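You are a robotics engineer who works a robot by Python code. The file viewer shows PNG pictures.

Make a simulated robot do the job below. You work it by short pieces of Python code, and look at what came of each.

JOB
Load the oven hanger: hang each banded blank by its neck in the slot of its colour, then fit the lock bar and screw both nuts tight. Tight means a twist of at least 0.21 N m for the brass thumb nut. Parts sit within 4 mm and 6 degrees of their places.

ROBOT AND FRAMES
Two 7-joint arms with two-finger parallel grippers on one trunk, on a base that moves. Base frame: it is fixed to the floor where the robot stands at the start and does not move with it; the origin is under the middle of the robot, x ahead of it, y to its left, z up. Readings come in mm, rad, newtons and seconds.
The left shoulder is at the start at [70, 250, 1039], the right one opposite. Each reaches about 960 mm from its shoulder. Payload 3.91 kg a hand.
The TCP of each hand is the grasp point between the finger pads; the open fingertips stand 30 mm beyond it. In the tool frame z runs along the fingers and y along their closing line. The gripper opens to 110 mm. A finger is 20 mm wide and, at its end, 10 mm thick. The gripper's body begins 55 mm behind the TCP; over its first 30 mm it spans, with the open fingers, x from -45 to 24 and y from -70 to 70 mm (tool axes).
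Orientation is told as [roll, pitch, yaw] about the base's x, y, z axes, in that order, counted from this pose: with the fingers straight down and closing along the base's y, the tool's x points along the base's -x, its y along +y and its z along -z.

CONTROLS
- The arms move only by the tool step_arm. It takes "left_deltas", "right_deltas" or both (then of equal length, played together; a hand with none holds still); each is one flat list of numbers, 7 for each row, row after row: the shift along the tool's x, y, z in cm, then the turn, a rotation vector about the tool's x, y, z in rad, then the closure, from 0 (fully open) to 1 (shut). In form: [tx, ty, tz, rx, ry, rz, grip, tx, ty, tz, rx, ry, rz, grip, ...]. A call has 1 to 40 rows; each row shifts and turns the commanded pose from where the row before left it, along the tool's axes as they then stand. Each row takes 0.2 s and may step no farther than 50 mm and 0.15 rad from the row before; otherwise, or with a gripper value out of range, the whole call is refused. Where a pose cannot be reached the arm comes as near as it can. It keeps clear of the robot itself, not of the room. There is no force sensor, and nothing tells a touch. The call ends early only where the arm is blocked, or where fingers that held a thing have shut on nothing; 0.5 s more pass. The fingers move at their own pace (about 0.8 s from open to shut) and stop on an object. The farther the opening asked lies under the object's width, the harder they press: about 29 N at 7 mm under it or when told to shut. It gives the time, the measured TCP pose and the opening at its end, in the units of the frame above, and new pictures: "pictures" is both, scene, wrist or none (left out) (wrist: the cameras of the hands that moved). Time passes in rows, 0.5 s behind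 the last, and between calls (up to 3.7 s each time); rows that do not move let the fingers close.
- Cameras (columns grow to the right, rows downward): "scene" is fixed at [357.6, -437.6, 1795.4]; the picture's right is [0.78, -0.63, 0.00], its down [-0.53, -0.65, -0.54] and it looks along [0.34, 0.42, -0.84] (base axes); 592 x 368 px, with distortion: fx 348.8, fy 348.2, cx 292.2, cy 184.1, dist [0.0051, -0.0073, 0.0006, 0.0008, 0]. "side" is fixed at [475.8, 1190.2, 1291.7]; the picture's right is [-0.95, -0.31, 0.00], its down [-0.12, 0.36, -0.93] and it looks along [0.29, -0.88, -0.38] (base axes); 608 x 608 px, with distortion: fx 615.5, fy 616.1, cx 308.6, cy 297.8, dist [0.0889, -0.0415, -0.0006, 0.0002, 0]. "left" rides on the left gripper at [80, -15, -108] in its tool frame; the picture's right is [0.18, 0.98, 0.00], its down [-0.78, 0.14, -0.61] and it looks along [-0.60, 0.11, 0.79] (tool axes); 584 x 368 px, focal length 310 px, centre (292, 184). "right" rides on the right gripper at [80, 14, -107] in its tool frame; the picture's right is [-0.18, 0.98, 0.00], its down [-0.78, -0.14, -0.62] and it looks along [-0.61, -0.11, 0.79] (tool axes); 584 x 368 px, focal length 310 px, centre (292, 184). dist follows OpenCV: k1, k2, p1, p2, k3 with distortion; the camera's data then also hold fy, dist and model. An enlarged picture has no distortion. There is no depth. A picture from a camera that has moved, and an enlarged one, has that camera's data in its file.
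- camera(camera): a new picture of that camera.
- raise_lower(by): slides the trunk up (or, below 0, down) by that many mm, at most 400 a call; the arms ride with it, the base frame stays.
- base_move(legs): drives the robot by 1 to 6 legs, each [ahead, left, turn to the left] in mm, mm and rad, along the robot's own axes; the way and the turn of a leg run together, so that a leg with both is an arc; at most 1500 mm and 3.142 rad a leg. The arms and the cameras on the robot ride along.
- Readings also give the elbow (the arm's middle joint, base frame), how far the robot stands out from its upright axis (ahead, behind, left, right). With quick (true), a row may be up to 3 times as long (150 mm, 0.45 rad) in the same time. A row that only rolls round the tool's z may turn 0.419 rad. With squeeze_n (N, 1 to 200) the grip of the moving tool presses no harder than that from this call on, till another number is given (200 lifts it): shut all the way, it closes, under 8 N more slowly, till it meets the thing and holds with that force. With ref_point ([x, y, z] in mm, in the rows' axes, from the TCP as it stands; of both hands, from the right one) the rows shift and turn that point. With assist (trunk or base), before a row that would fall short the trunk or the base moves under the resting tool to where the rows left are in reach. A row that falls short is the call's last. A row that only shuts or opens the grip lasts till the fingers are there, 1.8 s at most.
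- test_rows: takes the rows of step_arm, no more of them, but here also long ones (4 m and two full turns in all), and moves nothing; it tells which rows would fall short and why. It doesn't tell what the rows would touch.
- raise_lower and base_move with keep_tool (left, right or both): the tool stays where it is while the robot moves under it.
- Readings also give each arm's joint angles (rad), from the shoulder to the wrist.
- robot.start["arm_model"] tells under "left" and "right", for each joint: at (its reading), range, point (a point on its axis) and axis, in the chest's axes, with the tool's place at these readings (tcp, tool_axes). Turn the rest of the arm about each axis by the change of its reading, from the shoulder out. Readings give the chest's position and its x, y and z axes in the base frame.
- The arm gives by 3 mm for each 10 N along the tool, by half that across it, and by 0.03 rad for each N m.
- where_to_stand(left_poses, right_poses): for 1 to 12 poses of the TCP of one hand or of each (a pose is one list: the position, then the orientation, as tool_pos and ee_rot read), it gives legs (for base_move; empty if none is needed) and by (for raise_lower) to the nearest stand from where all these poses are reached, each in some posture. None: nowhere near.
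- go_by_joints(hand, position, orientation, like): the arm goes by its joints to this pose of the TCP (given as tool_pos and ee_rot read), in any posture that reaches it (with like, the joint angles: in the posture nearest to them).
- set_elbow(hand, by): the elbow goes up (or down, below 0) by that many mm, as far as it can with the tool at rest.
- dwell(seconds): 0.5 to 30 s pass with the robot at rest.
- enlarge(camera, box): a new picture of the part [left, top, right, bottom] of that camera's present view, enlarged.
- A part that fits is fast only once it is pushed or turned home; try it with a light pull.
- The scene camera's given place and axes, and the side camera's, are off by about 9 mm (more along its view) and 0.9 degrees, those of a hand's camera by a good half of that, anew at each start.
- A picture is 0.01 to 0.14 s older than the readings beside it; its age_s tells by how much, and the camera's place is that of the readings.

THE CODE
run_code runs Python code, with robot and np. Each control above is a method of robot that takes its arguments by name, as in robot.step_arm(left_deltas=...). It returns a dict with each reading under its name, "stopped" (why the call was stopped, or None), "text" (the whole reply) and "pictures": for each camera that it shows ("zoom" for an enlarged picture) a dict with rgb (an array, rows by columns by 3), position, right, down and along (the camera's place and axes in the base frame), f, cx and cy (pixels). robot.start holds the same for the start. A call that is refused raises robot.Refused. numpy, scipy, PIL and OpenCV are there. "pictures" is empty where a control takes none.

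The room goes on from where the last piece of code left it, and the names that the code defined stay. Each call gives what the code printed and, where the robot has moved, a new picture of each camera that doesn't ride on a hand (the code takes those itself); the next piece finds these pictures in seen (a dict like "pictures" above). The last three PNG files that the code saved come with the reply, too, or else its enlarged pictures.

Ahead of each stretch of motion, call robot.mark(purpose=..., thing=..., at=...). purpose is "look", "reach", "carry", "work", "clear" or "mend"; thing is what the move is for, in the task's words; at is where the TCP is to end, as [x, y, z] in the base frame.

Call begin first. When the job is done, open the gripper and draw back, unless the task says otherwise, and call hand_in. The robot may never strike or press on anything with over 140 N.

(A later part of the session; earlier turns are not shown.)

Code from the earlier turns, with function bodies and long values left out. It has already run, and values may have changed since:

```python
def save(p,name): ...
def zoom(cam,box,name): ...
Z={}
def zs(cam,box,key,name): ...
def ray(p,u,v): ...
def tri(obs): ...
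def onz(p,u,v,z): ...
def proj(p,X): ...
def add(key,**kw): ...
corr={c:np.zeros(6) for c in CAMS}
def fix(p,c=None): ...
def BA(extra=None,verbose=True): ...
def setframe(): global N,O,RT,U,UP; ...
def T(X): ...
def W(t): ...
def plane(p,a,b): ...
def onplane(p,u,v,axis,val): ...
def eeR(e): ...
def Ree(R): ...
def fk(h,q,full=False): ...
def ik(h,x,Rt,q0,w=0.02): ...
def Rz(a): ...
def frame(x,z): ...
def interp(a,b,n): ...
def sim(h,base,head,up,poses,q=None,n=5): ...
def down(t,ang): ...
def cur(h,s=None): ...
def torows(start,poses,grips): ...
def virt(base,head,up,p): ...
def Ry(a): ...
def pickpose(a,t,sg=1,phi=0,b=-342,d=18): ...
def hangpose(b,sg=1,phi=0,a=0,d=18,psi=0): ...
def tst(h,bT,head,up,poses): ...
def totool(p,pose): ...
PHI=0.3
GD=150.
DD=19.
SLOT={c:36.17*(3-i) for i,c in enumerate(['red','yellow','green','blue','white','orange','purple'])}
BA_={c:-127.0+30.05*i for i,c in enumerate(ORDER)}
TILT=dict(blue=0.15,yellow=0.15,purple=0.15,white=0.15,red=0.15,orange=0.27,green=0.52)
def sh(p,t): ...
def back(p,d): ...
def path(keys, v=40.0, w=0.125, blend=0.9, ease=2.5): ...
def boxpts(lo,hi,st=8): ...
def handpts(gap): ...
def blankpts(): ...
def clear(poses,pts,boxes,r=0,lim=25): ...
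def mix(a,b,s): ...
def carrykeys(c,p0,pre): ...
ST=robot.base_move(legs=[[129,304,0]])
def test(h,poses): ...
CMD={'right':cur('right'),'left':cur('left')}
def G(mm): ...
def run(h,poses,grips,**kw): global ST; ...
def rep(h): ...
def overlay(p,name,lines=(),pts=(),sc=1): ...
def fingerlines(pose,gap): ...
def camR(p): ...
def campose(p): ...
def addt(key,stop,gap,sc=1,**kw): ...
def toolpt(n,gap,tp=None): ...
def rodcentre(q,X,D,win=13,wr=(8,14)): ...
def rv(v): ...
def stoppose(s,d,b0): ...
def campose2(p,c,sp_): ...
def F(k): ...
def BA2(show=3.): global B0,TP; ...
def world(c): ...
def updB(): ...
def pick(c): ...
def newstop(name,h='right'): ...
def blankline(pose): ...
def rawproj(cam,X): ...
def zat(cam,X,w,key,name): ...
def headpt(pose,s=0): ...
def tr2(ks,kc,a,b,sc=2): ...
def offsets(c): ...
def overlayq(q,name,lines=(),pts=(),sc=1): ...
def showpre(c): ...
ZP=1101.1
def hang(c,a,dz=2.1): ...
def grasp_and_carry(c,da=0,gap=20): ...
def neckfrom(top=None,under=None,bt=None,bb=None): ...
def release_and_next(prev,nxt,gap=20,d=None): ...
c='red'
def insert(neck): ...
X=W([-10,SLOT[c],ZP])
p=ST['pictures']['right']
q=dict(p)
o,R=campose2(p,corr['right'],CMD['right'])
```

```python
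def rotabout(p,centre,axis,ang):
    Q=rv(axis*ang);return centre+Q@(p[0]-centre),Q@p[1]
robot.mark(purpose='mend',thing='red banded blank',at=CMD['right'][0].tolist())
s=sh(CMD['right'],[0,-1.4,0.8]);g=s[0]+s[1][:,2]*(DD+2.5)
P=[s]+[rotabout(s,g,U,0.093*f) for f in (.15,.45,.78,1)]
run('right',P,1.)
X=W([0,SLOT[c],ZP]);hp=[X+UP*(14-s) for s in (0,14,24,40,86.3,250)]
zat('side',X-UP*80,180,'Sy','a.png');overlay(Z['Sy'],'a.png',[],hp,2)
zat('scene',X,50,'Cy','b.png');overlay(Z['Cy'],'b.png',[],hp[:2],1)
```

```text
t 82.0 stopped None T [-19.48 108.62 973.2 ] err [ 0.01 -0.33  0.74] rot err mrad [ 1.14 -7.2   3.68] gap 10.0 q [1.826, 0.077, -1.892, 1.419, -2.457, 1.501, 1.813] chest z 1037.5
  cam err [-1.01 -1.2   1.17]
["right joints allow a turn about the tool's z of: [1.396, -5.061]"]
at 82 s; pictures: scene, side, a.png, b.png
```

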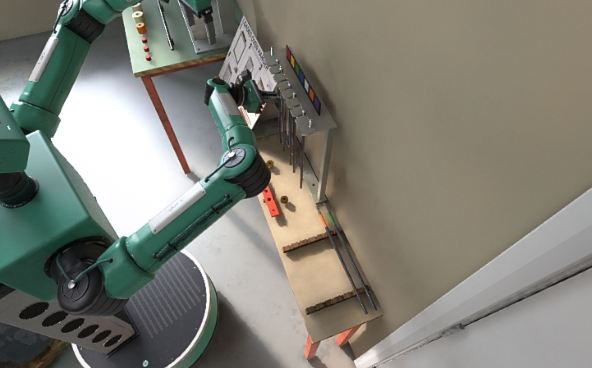

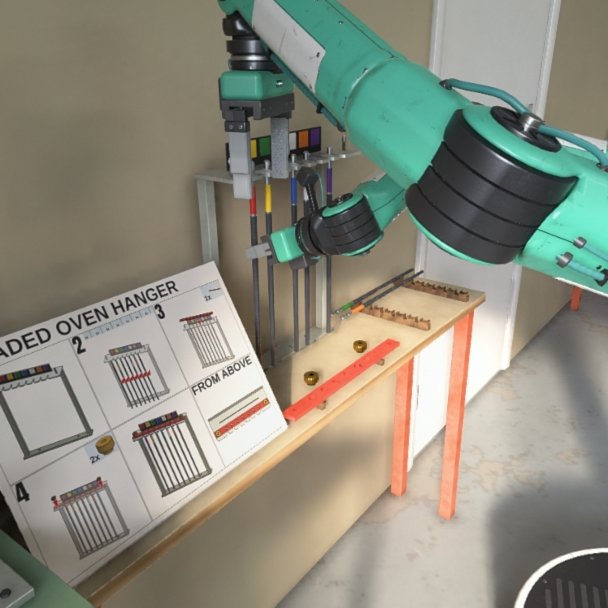

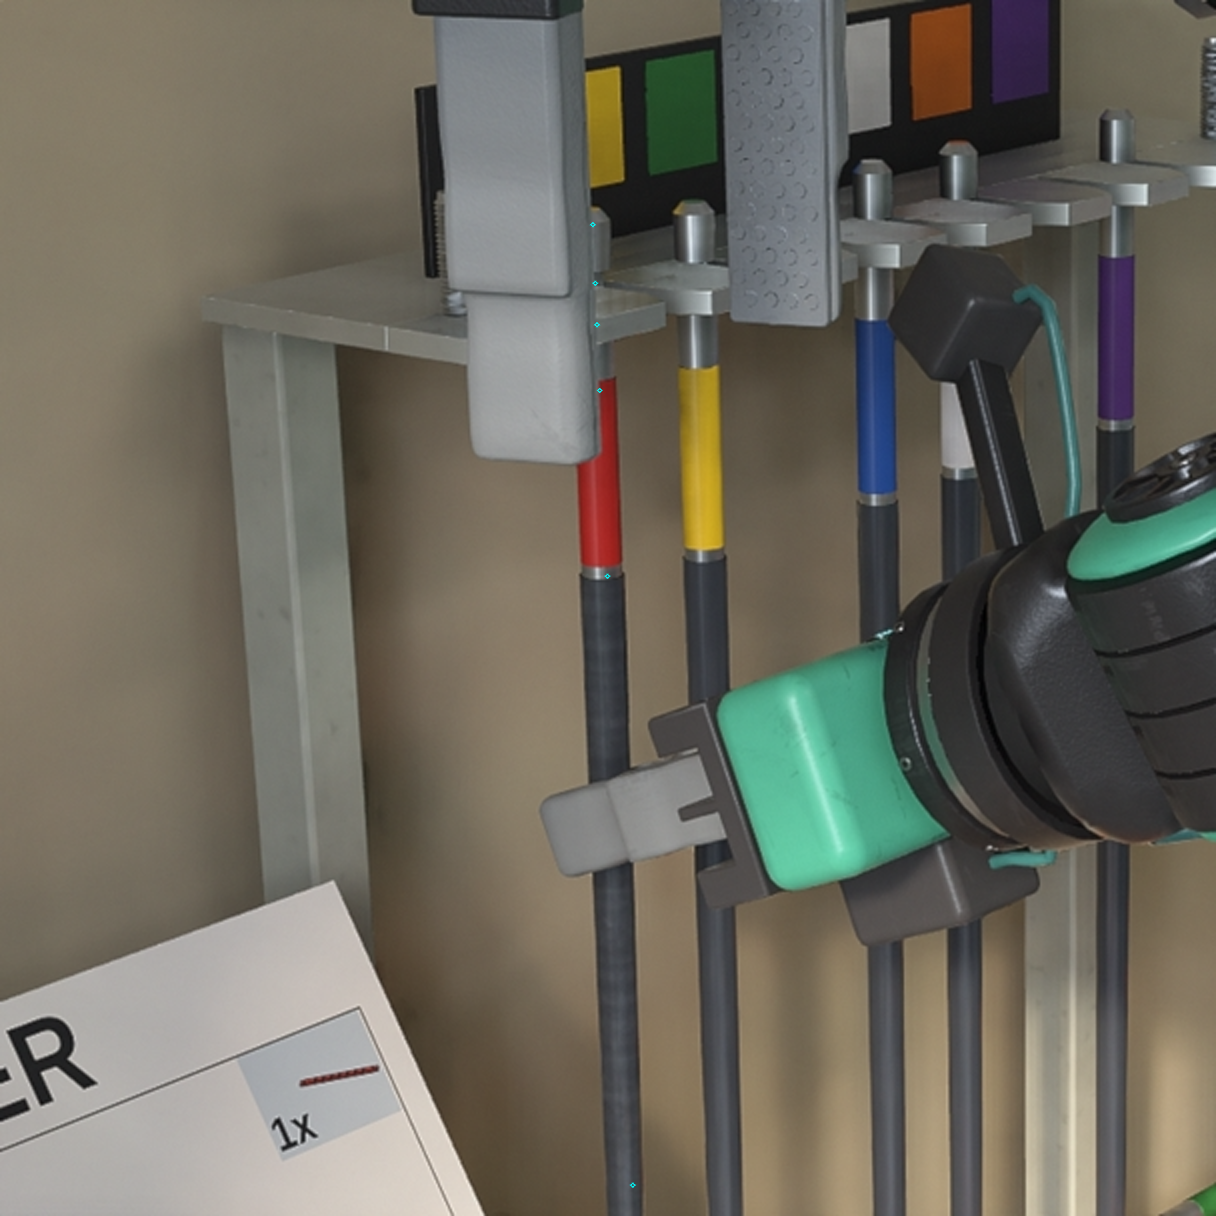

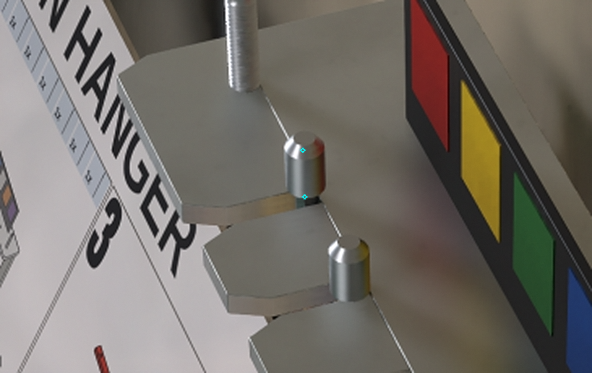

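```python
release_and_next('red','orange',gap=19,d=[-.3,0,-3.0]);c='orange'
```

```text
22 {'yellow': (11.6, 0), 'red': (3.6, 0), 'purple': (11.3, 15), 'postR': (21.5, 21), 'green': (12.9, 21)} every row is in reach
t 82.9 stopped None T [-21.18 108.67 970.2 ] err [-1.4  -0.29  0.74] rot err mrad [-3.43 -2.22 -1.41] gap 18.7 q [1.822, 0.079, -1.894, 1.422, -2.457, 1.501, 1.813] chest z 1037.5
  cam err [-0.36 -1.61  1.97]
["right joints allow a turn about the tool's z of: [1.396, -5.061]"]
t 88.2 stopped None T [  14.04 -331.73  766.9 ] err [ 1.37 -3.04  1.39] rot err mrad [-2.42 -2.71  0.48] gap 18.7 q [1.805, 0.857, -2.161, 1.63, -1.831, 1.307, -0.36] chest z 1037.6
  cam err [ 1.21 -1.95  2.42]
["right joints allow a turn about the tool's z of: [3.491, -2.618]"]
orange [[100.0, -3.1, 9.5], [120.0, -3.1, 9.6], [128.0, -3.1, 9.3], [135.0, -2.9, 8.6]]
green [[100.0, -3.3, 9.9], [120.0, -3.5, 9.5], [128.0, -3.3, 9.0], [135.0, -3.2, 8.7], [142.0, -3.2, 8.6], [150.0, -3.3, 8.5]]
at 88 s; pictures: scene, side, a.png, b.png, c.png
```

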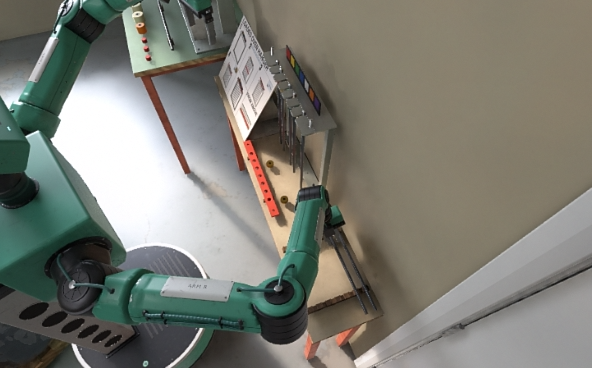

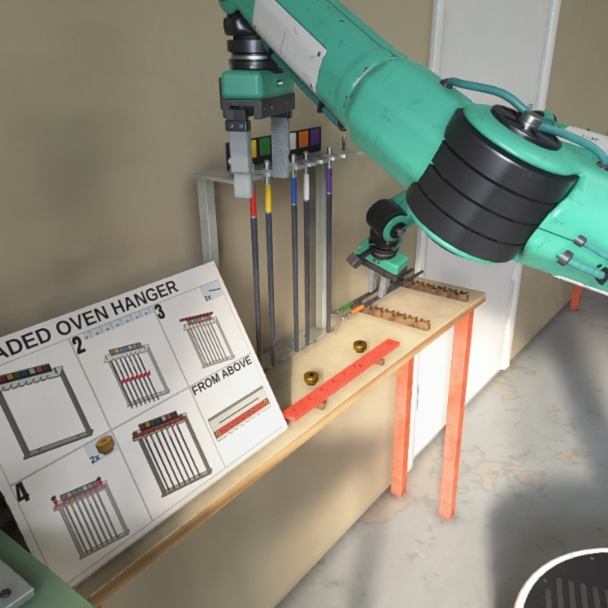

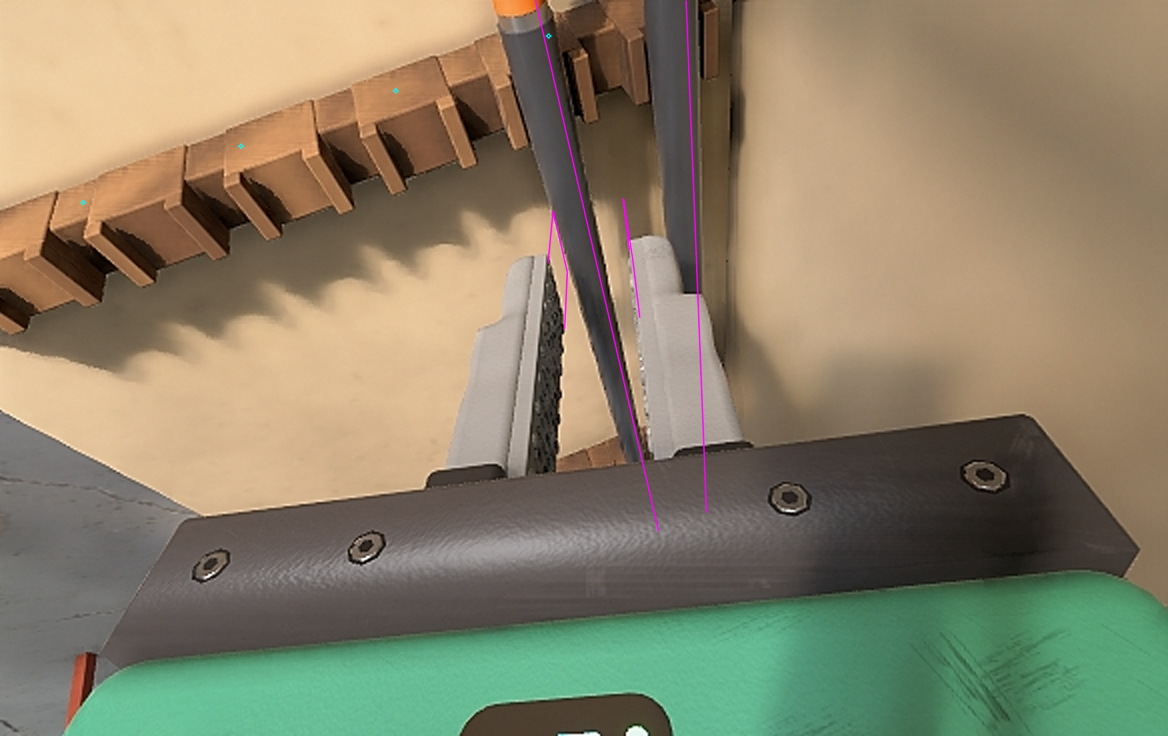

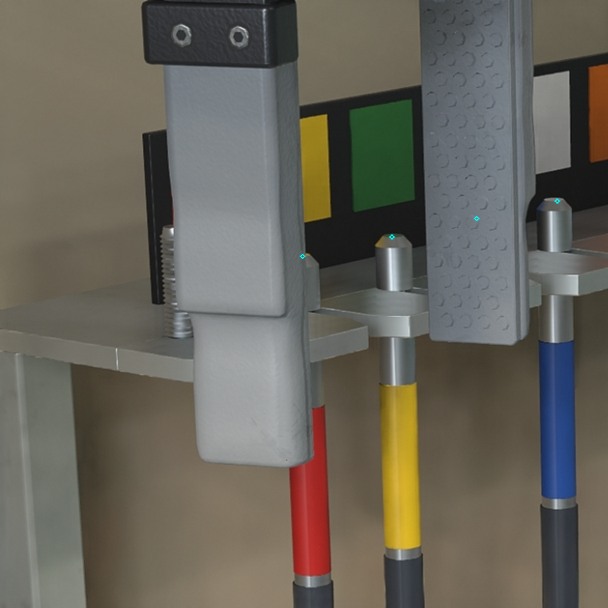

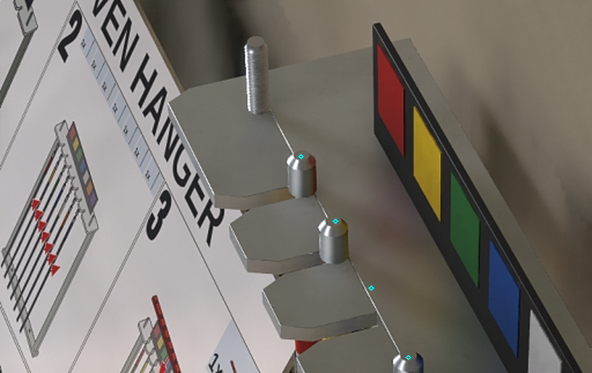

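```python
print(ST['robot x, y, heading'],ST['chest axes'])
CMD['right']=sh(CMD['right'],[2.0,-2.0,1.3])
grasp_and_carry(c,-0.8,gap=19)
```

```text
[101.8, 248.2, 0.001] [[1.0, 0.0056, -0.0043], [-0.0056, 1.0, 0.0005], [0.0043, -0.0005, 1.0]]
t 89.8 stopped None T [  18.06 -335.75  740.4 ] err [-0.21  0.34 -1.88] rot err mrad [-2.42 -2.71  0.48] gap 9.7 q [1.759, 0.85, -2.166, 1.6, -1.854, 1.269, -0.354] chest z 1037.7
  cam err [ 0.08  0.41 -0.15]
["right joints allow a turn about the tool's z of: [3.491, -2.618]"]
22 {'wall': (20.5, 0), 'table': (9.2, 0), 'postR': (22.6, 0), 'green': (7.4, 0)} {'plate': (7.5, 18)} every row is in reach
t 95.0 stopped None T [-62.92 -69.83 973.6 ] err [-0.76  1.71  0.49] rot err mrad [-3.54 -0.23  1.44] gap 9.6 q [1.92, 0.482, -1.986, 2.012, -2.609, 1.649, 1.96] chest z 1038.0
  cam err [-2.46  2.54  2.34]
["right joints allow a turn about the tool's z of: [1.396, -5.411]"]
pred side [[617.0, 446.0], [616.0, 542.0], [615.0, 609.0], [614.0, 718.0], [610.0, 1024.0]]
pred scene [[591.0, 277.0], [593.0, 341.0], [594.0, 386.0], [596.0, 457.0], [601.0, 649.0]]
at 95 s; pictures: scene, side, a.png, b.png
```

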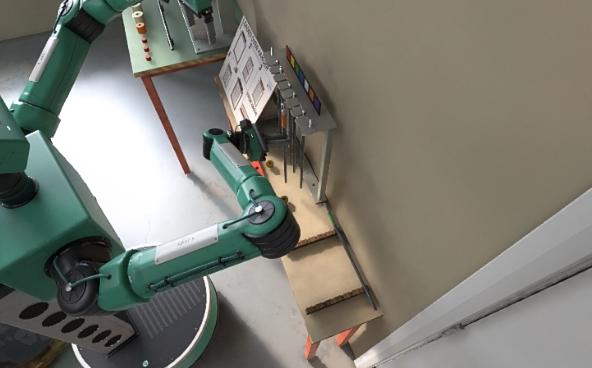

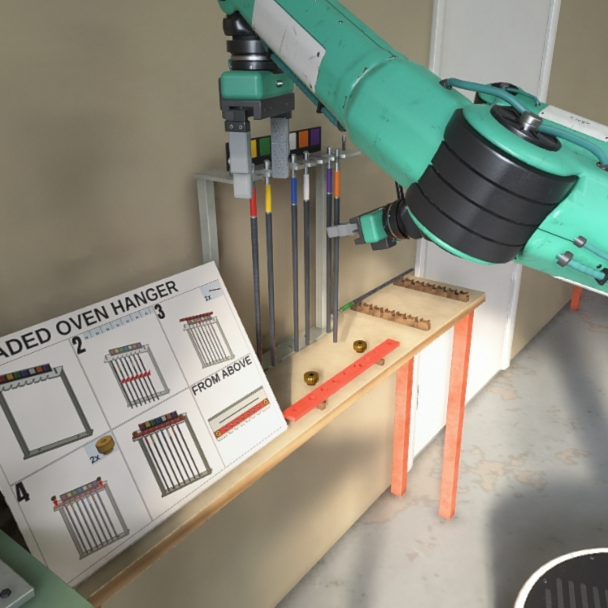

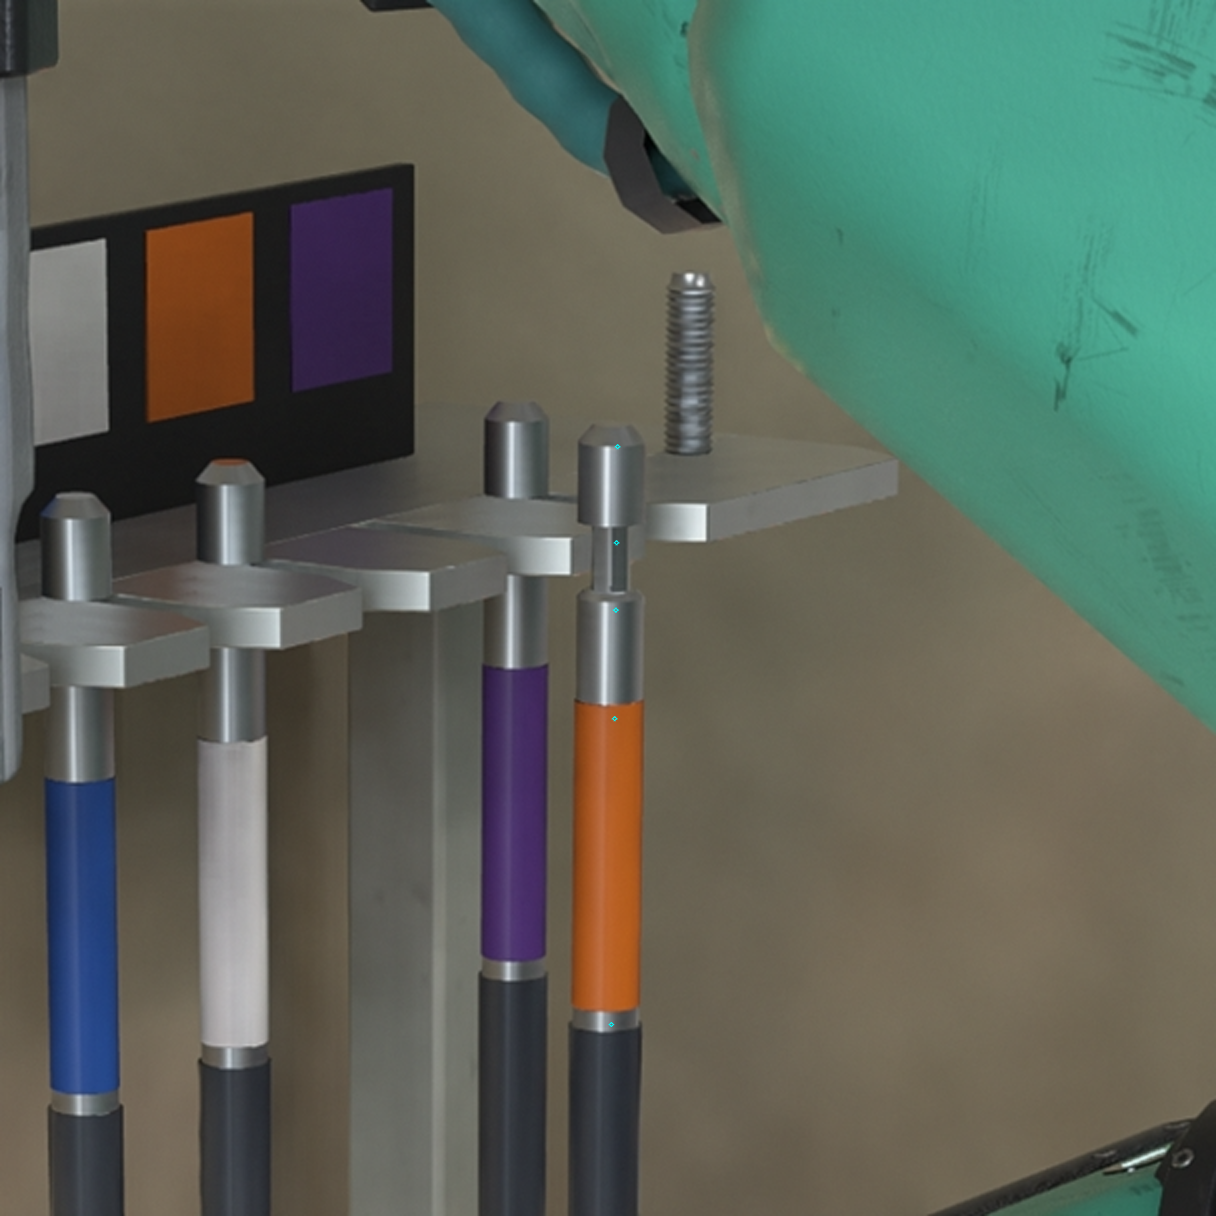

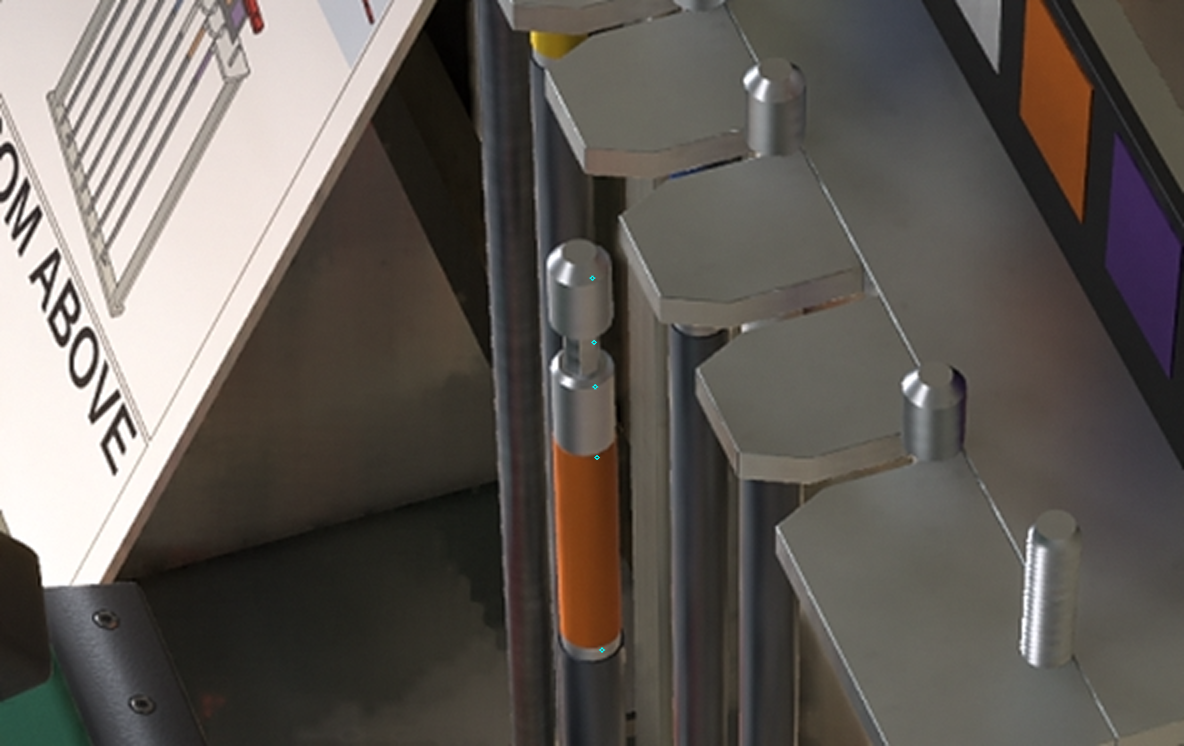

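```python
w_=tr2('Sx','Cx',(231,463),(774,69))[0];p_=tr2('Sx','Cx',(516,405),(935,375))[0];o_=tr2('Sx','Cx',(611,427),(578,251))[0]
print(w_,p_,o_);goal=(w_+p_)/2
def enter(top,goal):
    s=CMD['right'];d=np.array([-25,goal[1],goal[2]+1.8])-top
    run('right',path([s,(*sh(s,[8,d[1],d[2]]),7.),(*sh(s,d),8.)],ease=1.0),1.)
    X=W([-25,goal[1],goal[2]+1.8])
    zat('side',X,60,'Sx','a.png');overlay(Z['Sx'],'a.png',[],[X],1)
    zat('scene',X,40,'Cx','b.png');overlay(Z['Cx'],'b.png',[],[X],1)
    print(proj(F('Sx'),X),proj(F('Cx'),X))
enter(o_,goal)
```

```text
[   0.14  -35.84 1115.24] [  -0.07 -107.66 1114.75] [ -45.07  -68.53 1120.35]
t 96.3 stopped None T [-44.49 -72.39 968.9 ] err [-2.4   2.36 -0.66] rot err mrad [-4.12 -1.23  0.53] gap 9.6 q [1.906, 0.497, -1.997, 1.974, -2.634, 1.602, 1.943] chest z 1038.0
  cam err [-2.88  1.82 -0.5 ]
["right joints allow a turn about the tool's z of: [1.396, -5.411]"]
[305.85 303.51] [306.55 196.62]
at 96 s; pictures: scene, side, a.png, b.png
```

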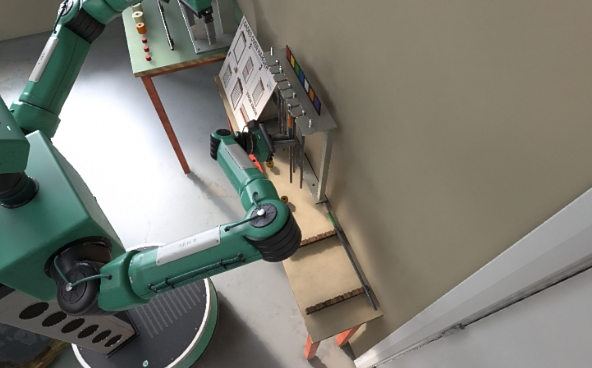

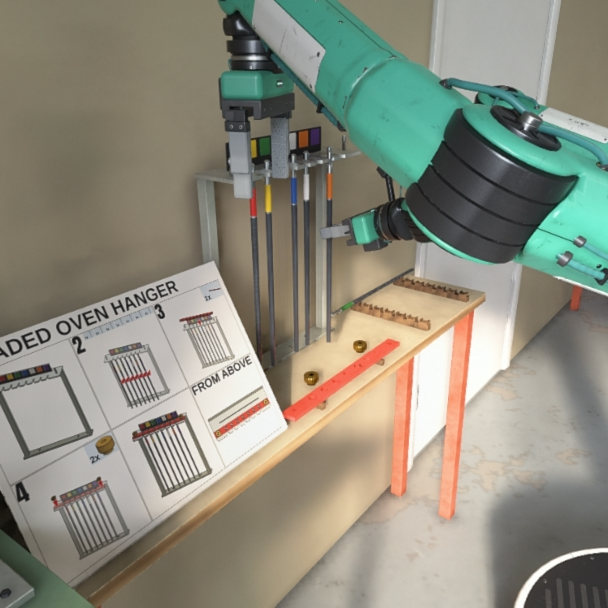

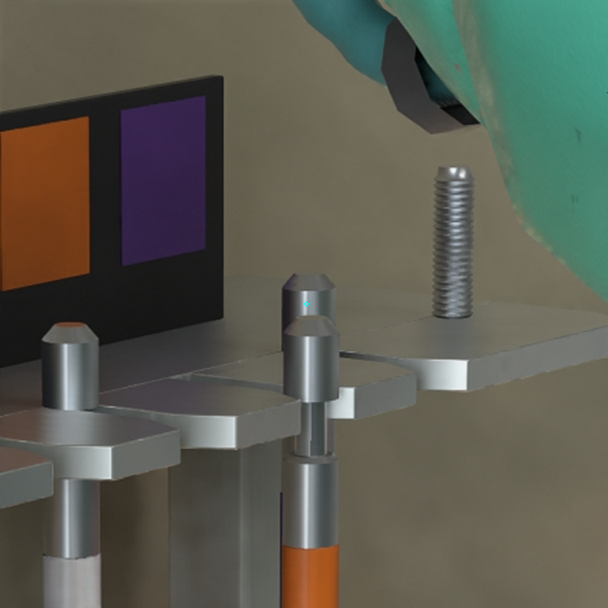

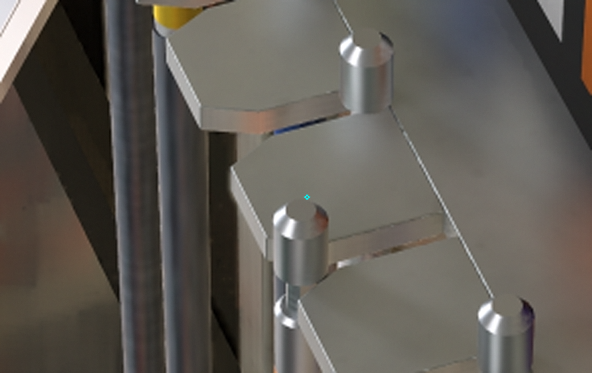

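```python
o_=tr2('Sx','Cx',(312,319),(301,209),1);print(o_);o_=o_[0]
def look(X):
    zat('side',X,60,'Sx','a.png');overlay(Z['Sx'],'a.png',[],[X],1)
    zat('scene',X,40,'Cx','b.png');overlay(Z['Cx'],'b.png',[],[X],1)
    print(proj(F('Sx'),X),proj(F('Cx'),X))
s=CMD['right'];d=np.array([-22,goal[1],goal[2]+1.9])-o_;print(d)
run('right',[sh(s,[1,d[1],d[2]]),sh(s,d)],1.)
look(W([-22,goal[1],goal[2]+1.9]))
```

```text
(array([ -26.16,  -71.94, 1114.18]), [0.1, 0.1])
[4.16 0.19 2.71]
t 97.0 stopped None T [-38.84 -70.67 970.7 ] err [-0.92  3.9  -1.57] rot err mrad [-1.75 -3.21  0.17] gap 9.6 q [1.906, 0.496, -1.993, 1.957, -2.634, 1.592, 1.936] chest z 1038.0
  cam err [-1.48  1.74 -0.72]
["right joints allow a turn about the tool's z of: [1.396, -5.411]"]
[312.42 311.35] [306.9  192.06]
at 97 s; pictures: scene, side, a.png, b.png
```

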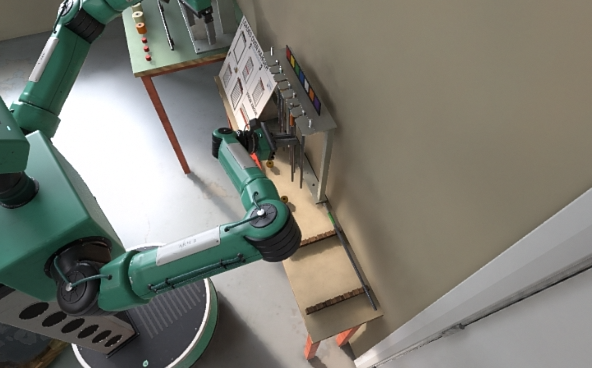

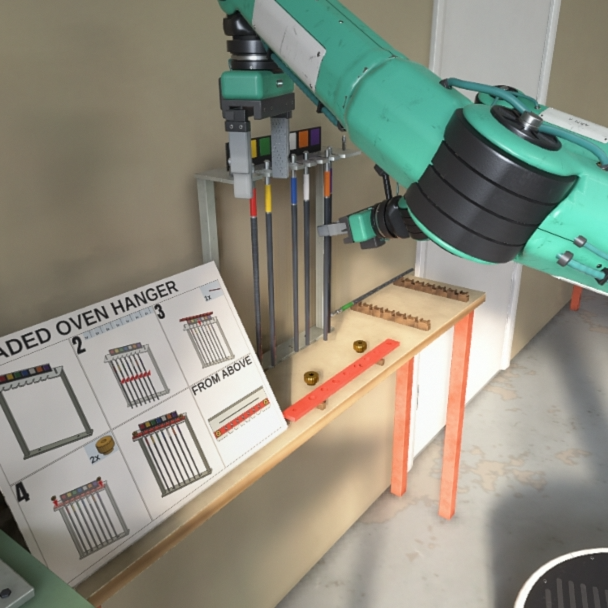

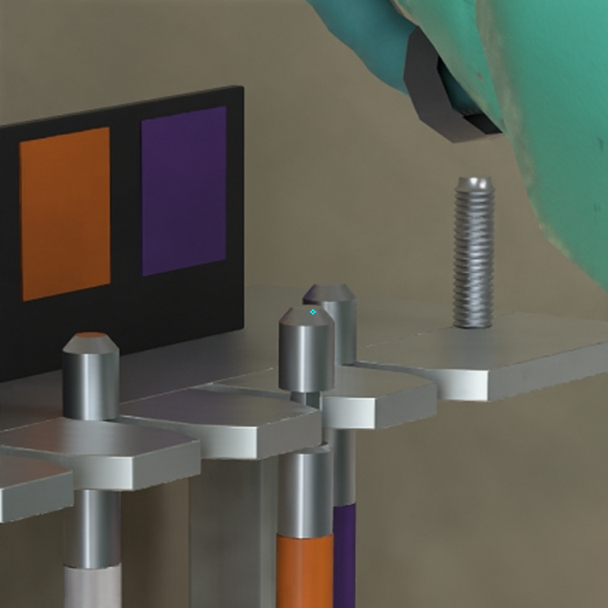

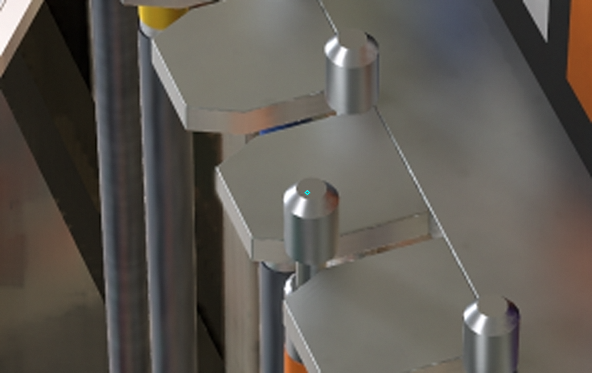

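```python
o_=tr2('Sx','Cx',(307,309),(311,187),1);print(o_);o_=o_[0]
def home(o_,goal):
    s=CMD['right'];d=np.array([1.1,goal[1],goal[2]+1.9])-o_;d[1:]*=.6;print(d)
    k2=sh(s,d)
    run('right',path([s,(*sh(s,[3,d[1],d[2]]),6.),(*k2,8.)],ease=1.0)+[sh(k2,[0,0,-1.8])],1.)
    look(W(goal))
home(o_,goal)
```

```text
(array([ -21.06,  -71.32, 1117.3 ]), [0.1, 0.1])
[22.16 -0.26 -0.24]
t 98.3 stopped None T [-17.66 -74.18 968.1 ] err [-1.89  0.64 -2.13] rot err mrad [-3.81 -2.23  0.48] gap 9.6 q [1.906, 0.501, -2.011, 1.908, -2.641, 1.536, 1.92] chest z 1038.2
  cam err [-3.24  1.7  -0.78]
["right joints allow a turn about the tool's z of: [1.396, -5.236]"]
[304.69 311.08] [302.86 199.92]
at 98 s; pictures: scene, side, a.png, b.png
```

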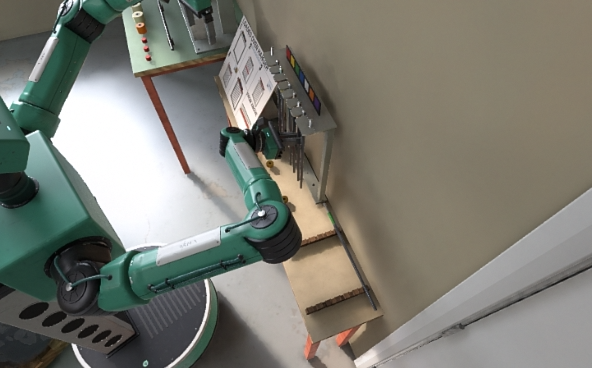

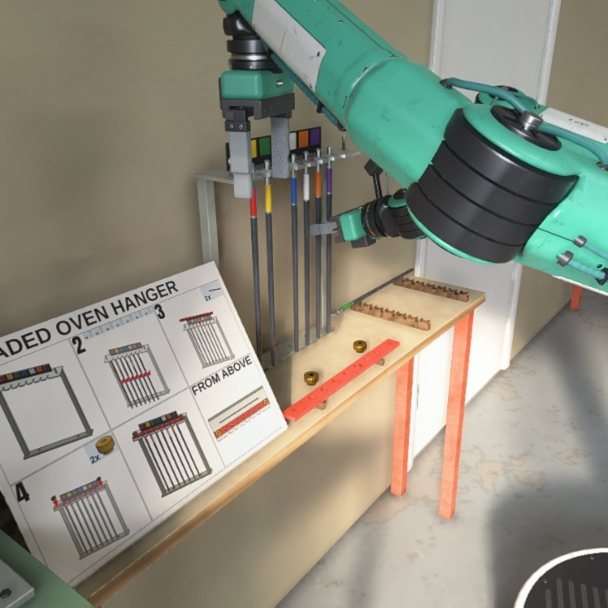

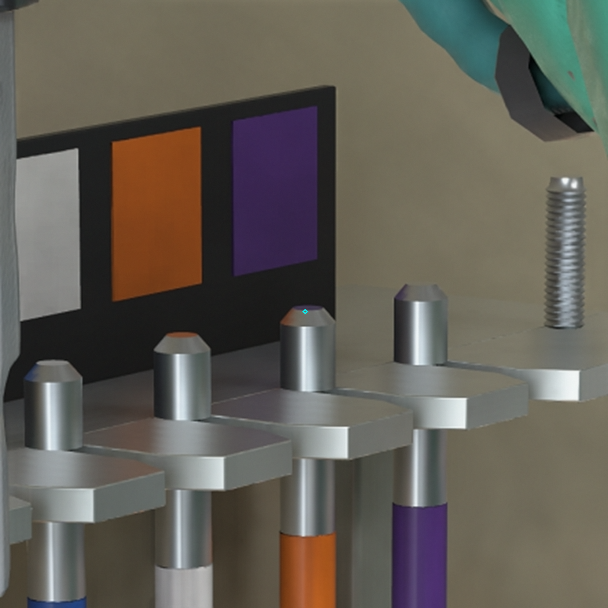

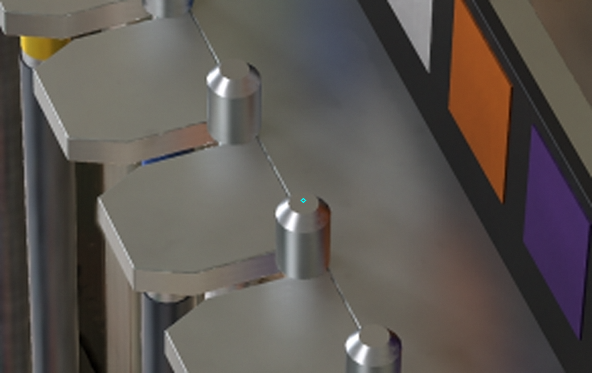

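```python
pls=[plane(F('S0f'),(207,0),(178,470)),plane(F('C0f'),(592,67),(203,349)),plane(F('R0c'),(121,368),(222,85))]
for pr_ in ((0,1),(0,2)):
    A=np.array([pls[i][0][:2] for i in pr_]);b=np.array([pls[i][1]-pls[i][0][2]*800 for i in pr_]);print('wall',T(np.r_[np.linalg.solve(A,b),800]))
print('table',T(tri([(F('S0b'),586,274),(F('C0e'),103,347)])[0]),BA_['green'])
H=handpts(18)
for t in (.52,.56,.6,.65,.7):
    TILT['green']=t;x,R=pick('green');Pw=(H@R.T+x-O)@RT
    print(t,'max a',Pw[:,0].max().round(1),H[Pw[:,0].argmax()],'min z',Pw[:,2].min().round(1),H[Pw[:,2].argmin()])
```

```text
wall [  81.42 -643.17  800.  ]
wall [  81.22 -642.78  800.  ]
table [-150.85 -589.68  701.11] 53.77537297908715
0.52 max a 77.0 [10. 19. 30.] min z 703.9 [ 10. -19.  30.]
0.56 max a 77.0 [10. 19. 30.] min z 703.5 [ 10. -19.  30.]
0.6 max a 77.1 [10. 19. 30.] min z 703.2 [ 10. -19.  30.]
0.65 max a 77.0 [10. 19. 30.] min z 702.8 [ 10. -19.  30.]
0.7 max a 77.0 [10. 19. 30.] min z 702.5 [ 10. -19.  30.]
at 98 s; pictures: none, as the robot has not moved
```

```python
TILT['green']=0.5;DD=21.
release_and_next('orange','green',gap=18);c='green'
zat('side',W([50,-340,740]),70,'Sx','b.png');overlay(Z['Sx'],'b.png',fingerlines(CMD['right'],19.5),[CMD['right'][0]+CMD['right'][1]@toolpt(n,18) for n in('s1p','s1m','s2m','s2p')],2)
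```

```text
22 {'purple': (9.2, 1), 'white': (13.1, 0), 'orange': (1.0, 0), 'wall': (15.5, 21), 'postR': (21.2, 20)} every row is in reach
Traceback (most recent call last):
  File "code51", line 3, in <module>
    release_and_next('orange','green',gap=18);c='green'
    ~~~~~~~~~~~~~~~~^^^^^^^^^^^^^^^^^^^^^^^^^
  File "code40", line 8, in release_and_next
    assert tx.startswith('every') and all(v[0]>2 for v in cl.values())
           ^^^^^^^^^^^^^^^^^^^^^^^^^^^^^^^^^^^^^^^^^^^^^^^^^^^^^^^^^^^
AssertionError
at 98 s; pictures: scene, side
```

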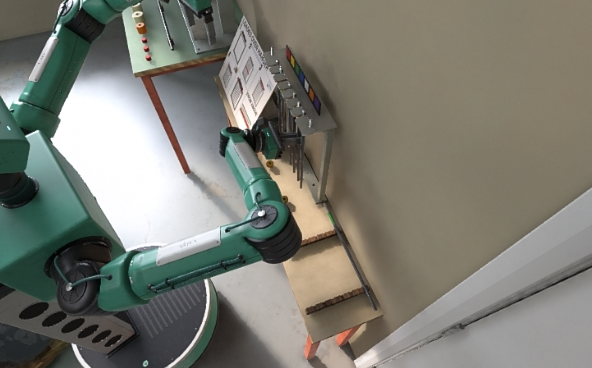

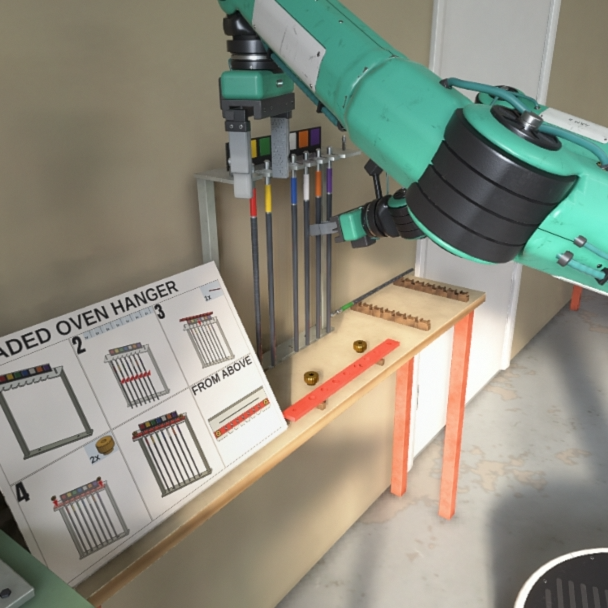

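```python
CMD['right']=sh(CMD['right'],[-1.2,2.0,-1.3])
release_and_next('orange','green',gap=18);c='green'
zat('side',W([50,-340,740]),70,'Sx','b.png');overlay(Z['Sx'],'b.png',fingerlines(CMD['right'],19.5),[CMD['right'][0]+CMD['right'][1]@toolpt(n,18) for n in('s1p','s1m','s2m','s2p')],2)
```

```text
22 {'purple': (11.2, 1), 'white': (12.2, 1), 'orange': (3.0, 0), 'wall': (15.5, 21), 'postR': (21.2, 20)} every row is in reach
t 98.9 stopped None T [-19.06 -72.87 968.8 ] err [-2.09 -0.04 -0.13] rot err mrad [-5.04  0.75  1.67] gap 17.8 q [1.906, 0.501, -2.011, 1.908, -2.641, 1.536, 1.92] chest z 1038.1
  cam err [-3.74 -1.2   0.32]
["right joints allow a turn about the tool's z of: [1.396, -5.236]"]
t 104.4 stopped None T [  31.48 -330.19  764.3 ] err [-1.22 -2.08  0.73] rot err mrad [-2.99 -2.03 -2.81] gap 17.8 q [1.773, 0.874, -2.157, 1.689, -2.096, 1.258, -0.166] chest z 1036.2
  cam err [-0.75 -2.07  0.96]
["right joints allow a turn about the tool's z of: [3.316, -2.967]"]
green [[100.0, -0.6, 9.7], [120.0, -0.5, 9.3], [128.0, -0.4, 8.9], [135.0, -0.2, 8.6]]
at 104 s; pictures: scene, side, a.png, c.png, b.png
```

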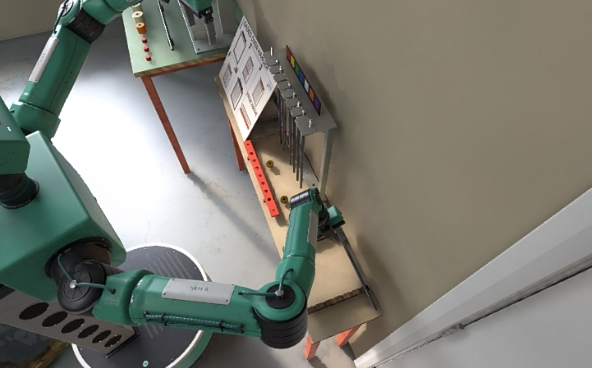

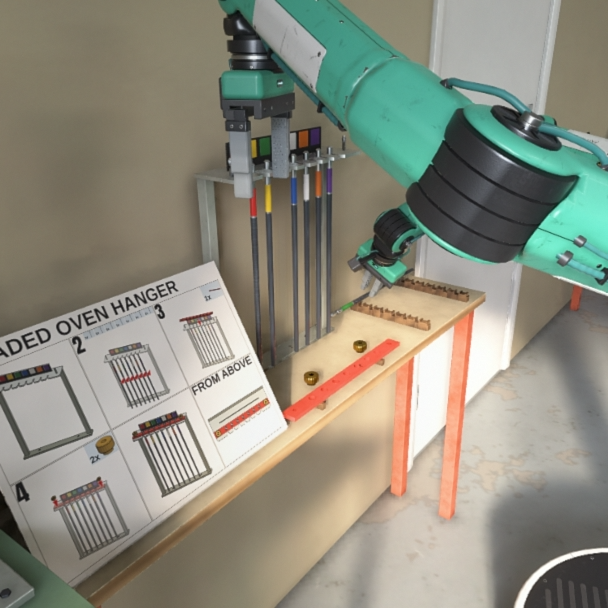

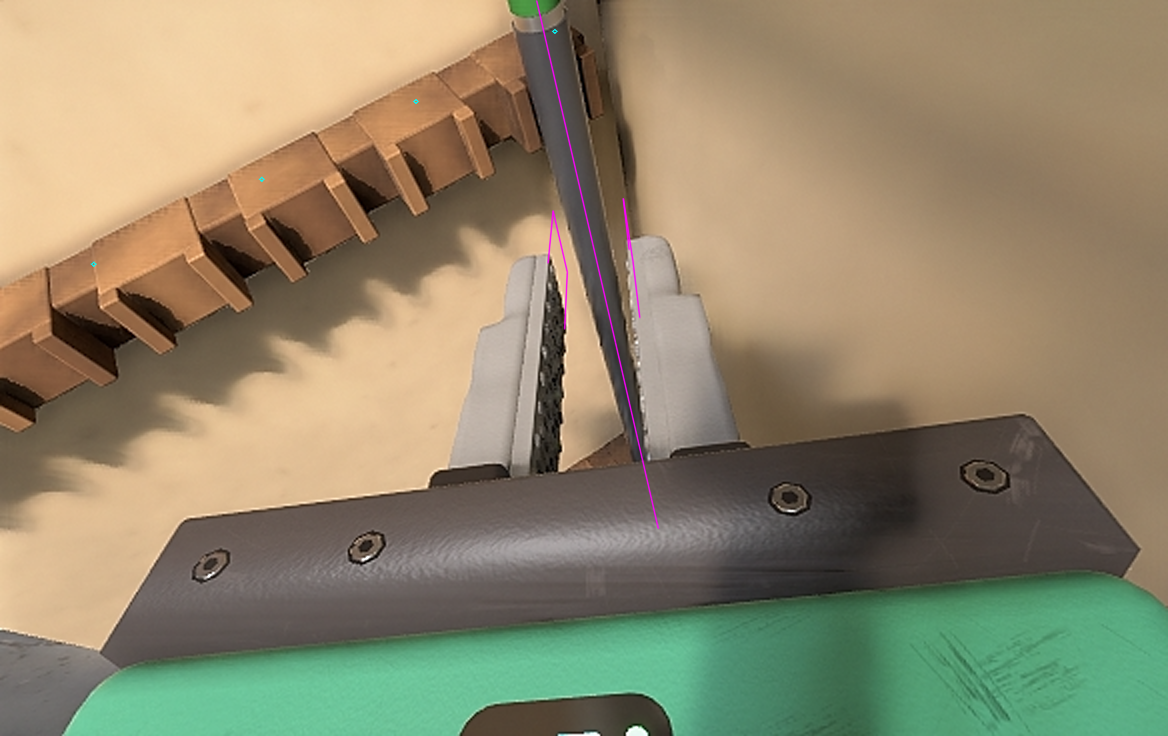

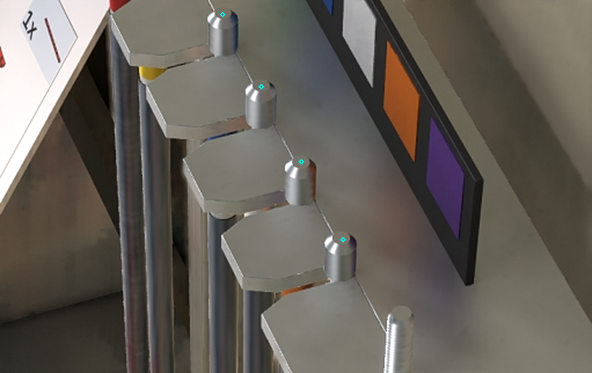

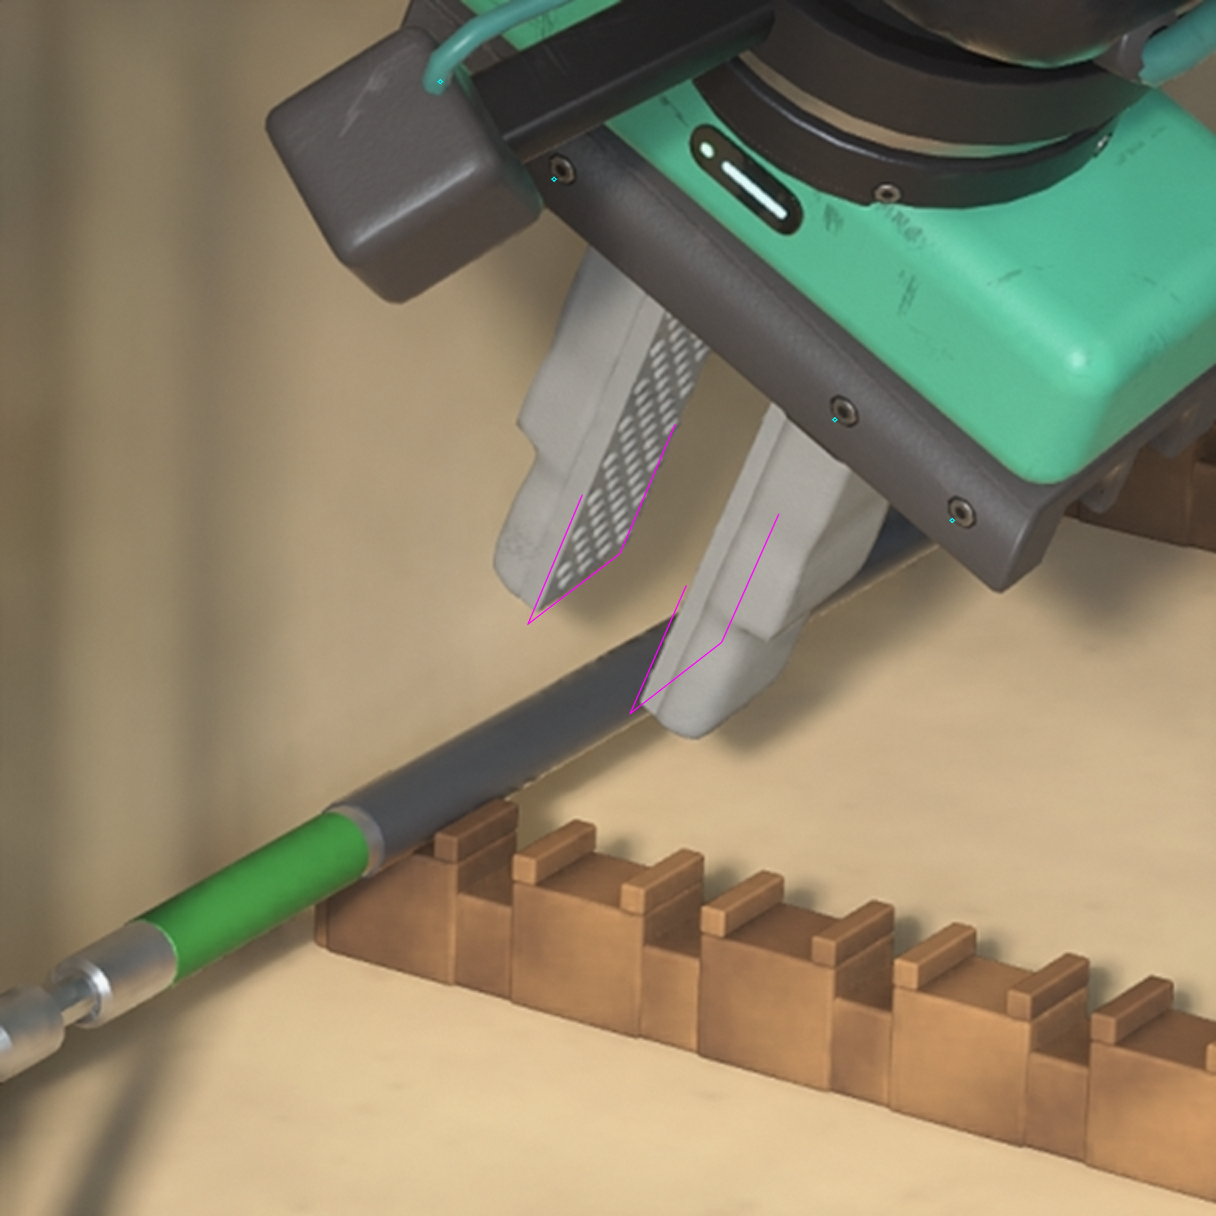

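```python
CMD['right']=sh(CMD['right'],[0,-1.8,0.3])
def hang(c,a,dz=1.5):
    R=frame([0,0,1],[1,0,0])@Ry(-PHI); return W([a,SLOT[c]-0.3,ZP+14.3+dz-GD])-R[:,2]*DD,R
grasp_and_carry(c,-0.4,gap=18)
```

```text
t 105.9 stopped None T [  44.71 -334.53  742.3 ] err [ 0.9   0.96 -0.11] rot err mrad [-6.66  0.47 -4.33] gap 9.8 q [1.731, 0.857, -2.159, 1.63, -2.108, 1.216, -0.176] chest z 1036.2
  cam err [0.52 1.   2.71]
["right joints allow a turn about the tool's z of: [3.316, -2.793]"]
22 {'wall': (8.5, 0), 'table': (8.4, 0), 'postR': (21.9, 0)} {'plate': (7.5, 18), 'nB': (10.8, 17)} every row is in reach
t 111.4 stopped None T [-66.84  38.98 970.8 ] err [-2.78  3.11 -2.31] rot err mrad [-6.45 -2.28  1.88] gap 9.7 q [1.922, 0.197, -1.998, 1.754, -2.501, 1.623, 1.998] chest z 1039.0
  cam err [-1.65  3.12 -0.45]
["right joints allow a turn about the tool's z of: [1.222, -5.411]"]
pred side [[618.0, 433.0], [619.0, 535.0], [620.0, 607.0], [621.0, 723.0], [625.0, 1049.0]]
pred scene [[595.0, 267.0], [599.0, 333.0], [602.0, 379.0], [606.0, 451.0], [619.0, 650.0]]
at 111 s; pictures: scene, side, a.png, b.png
```

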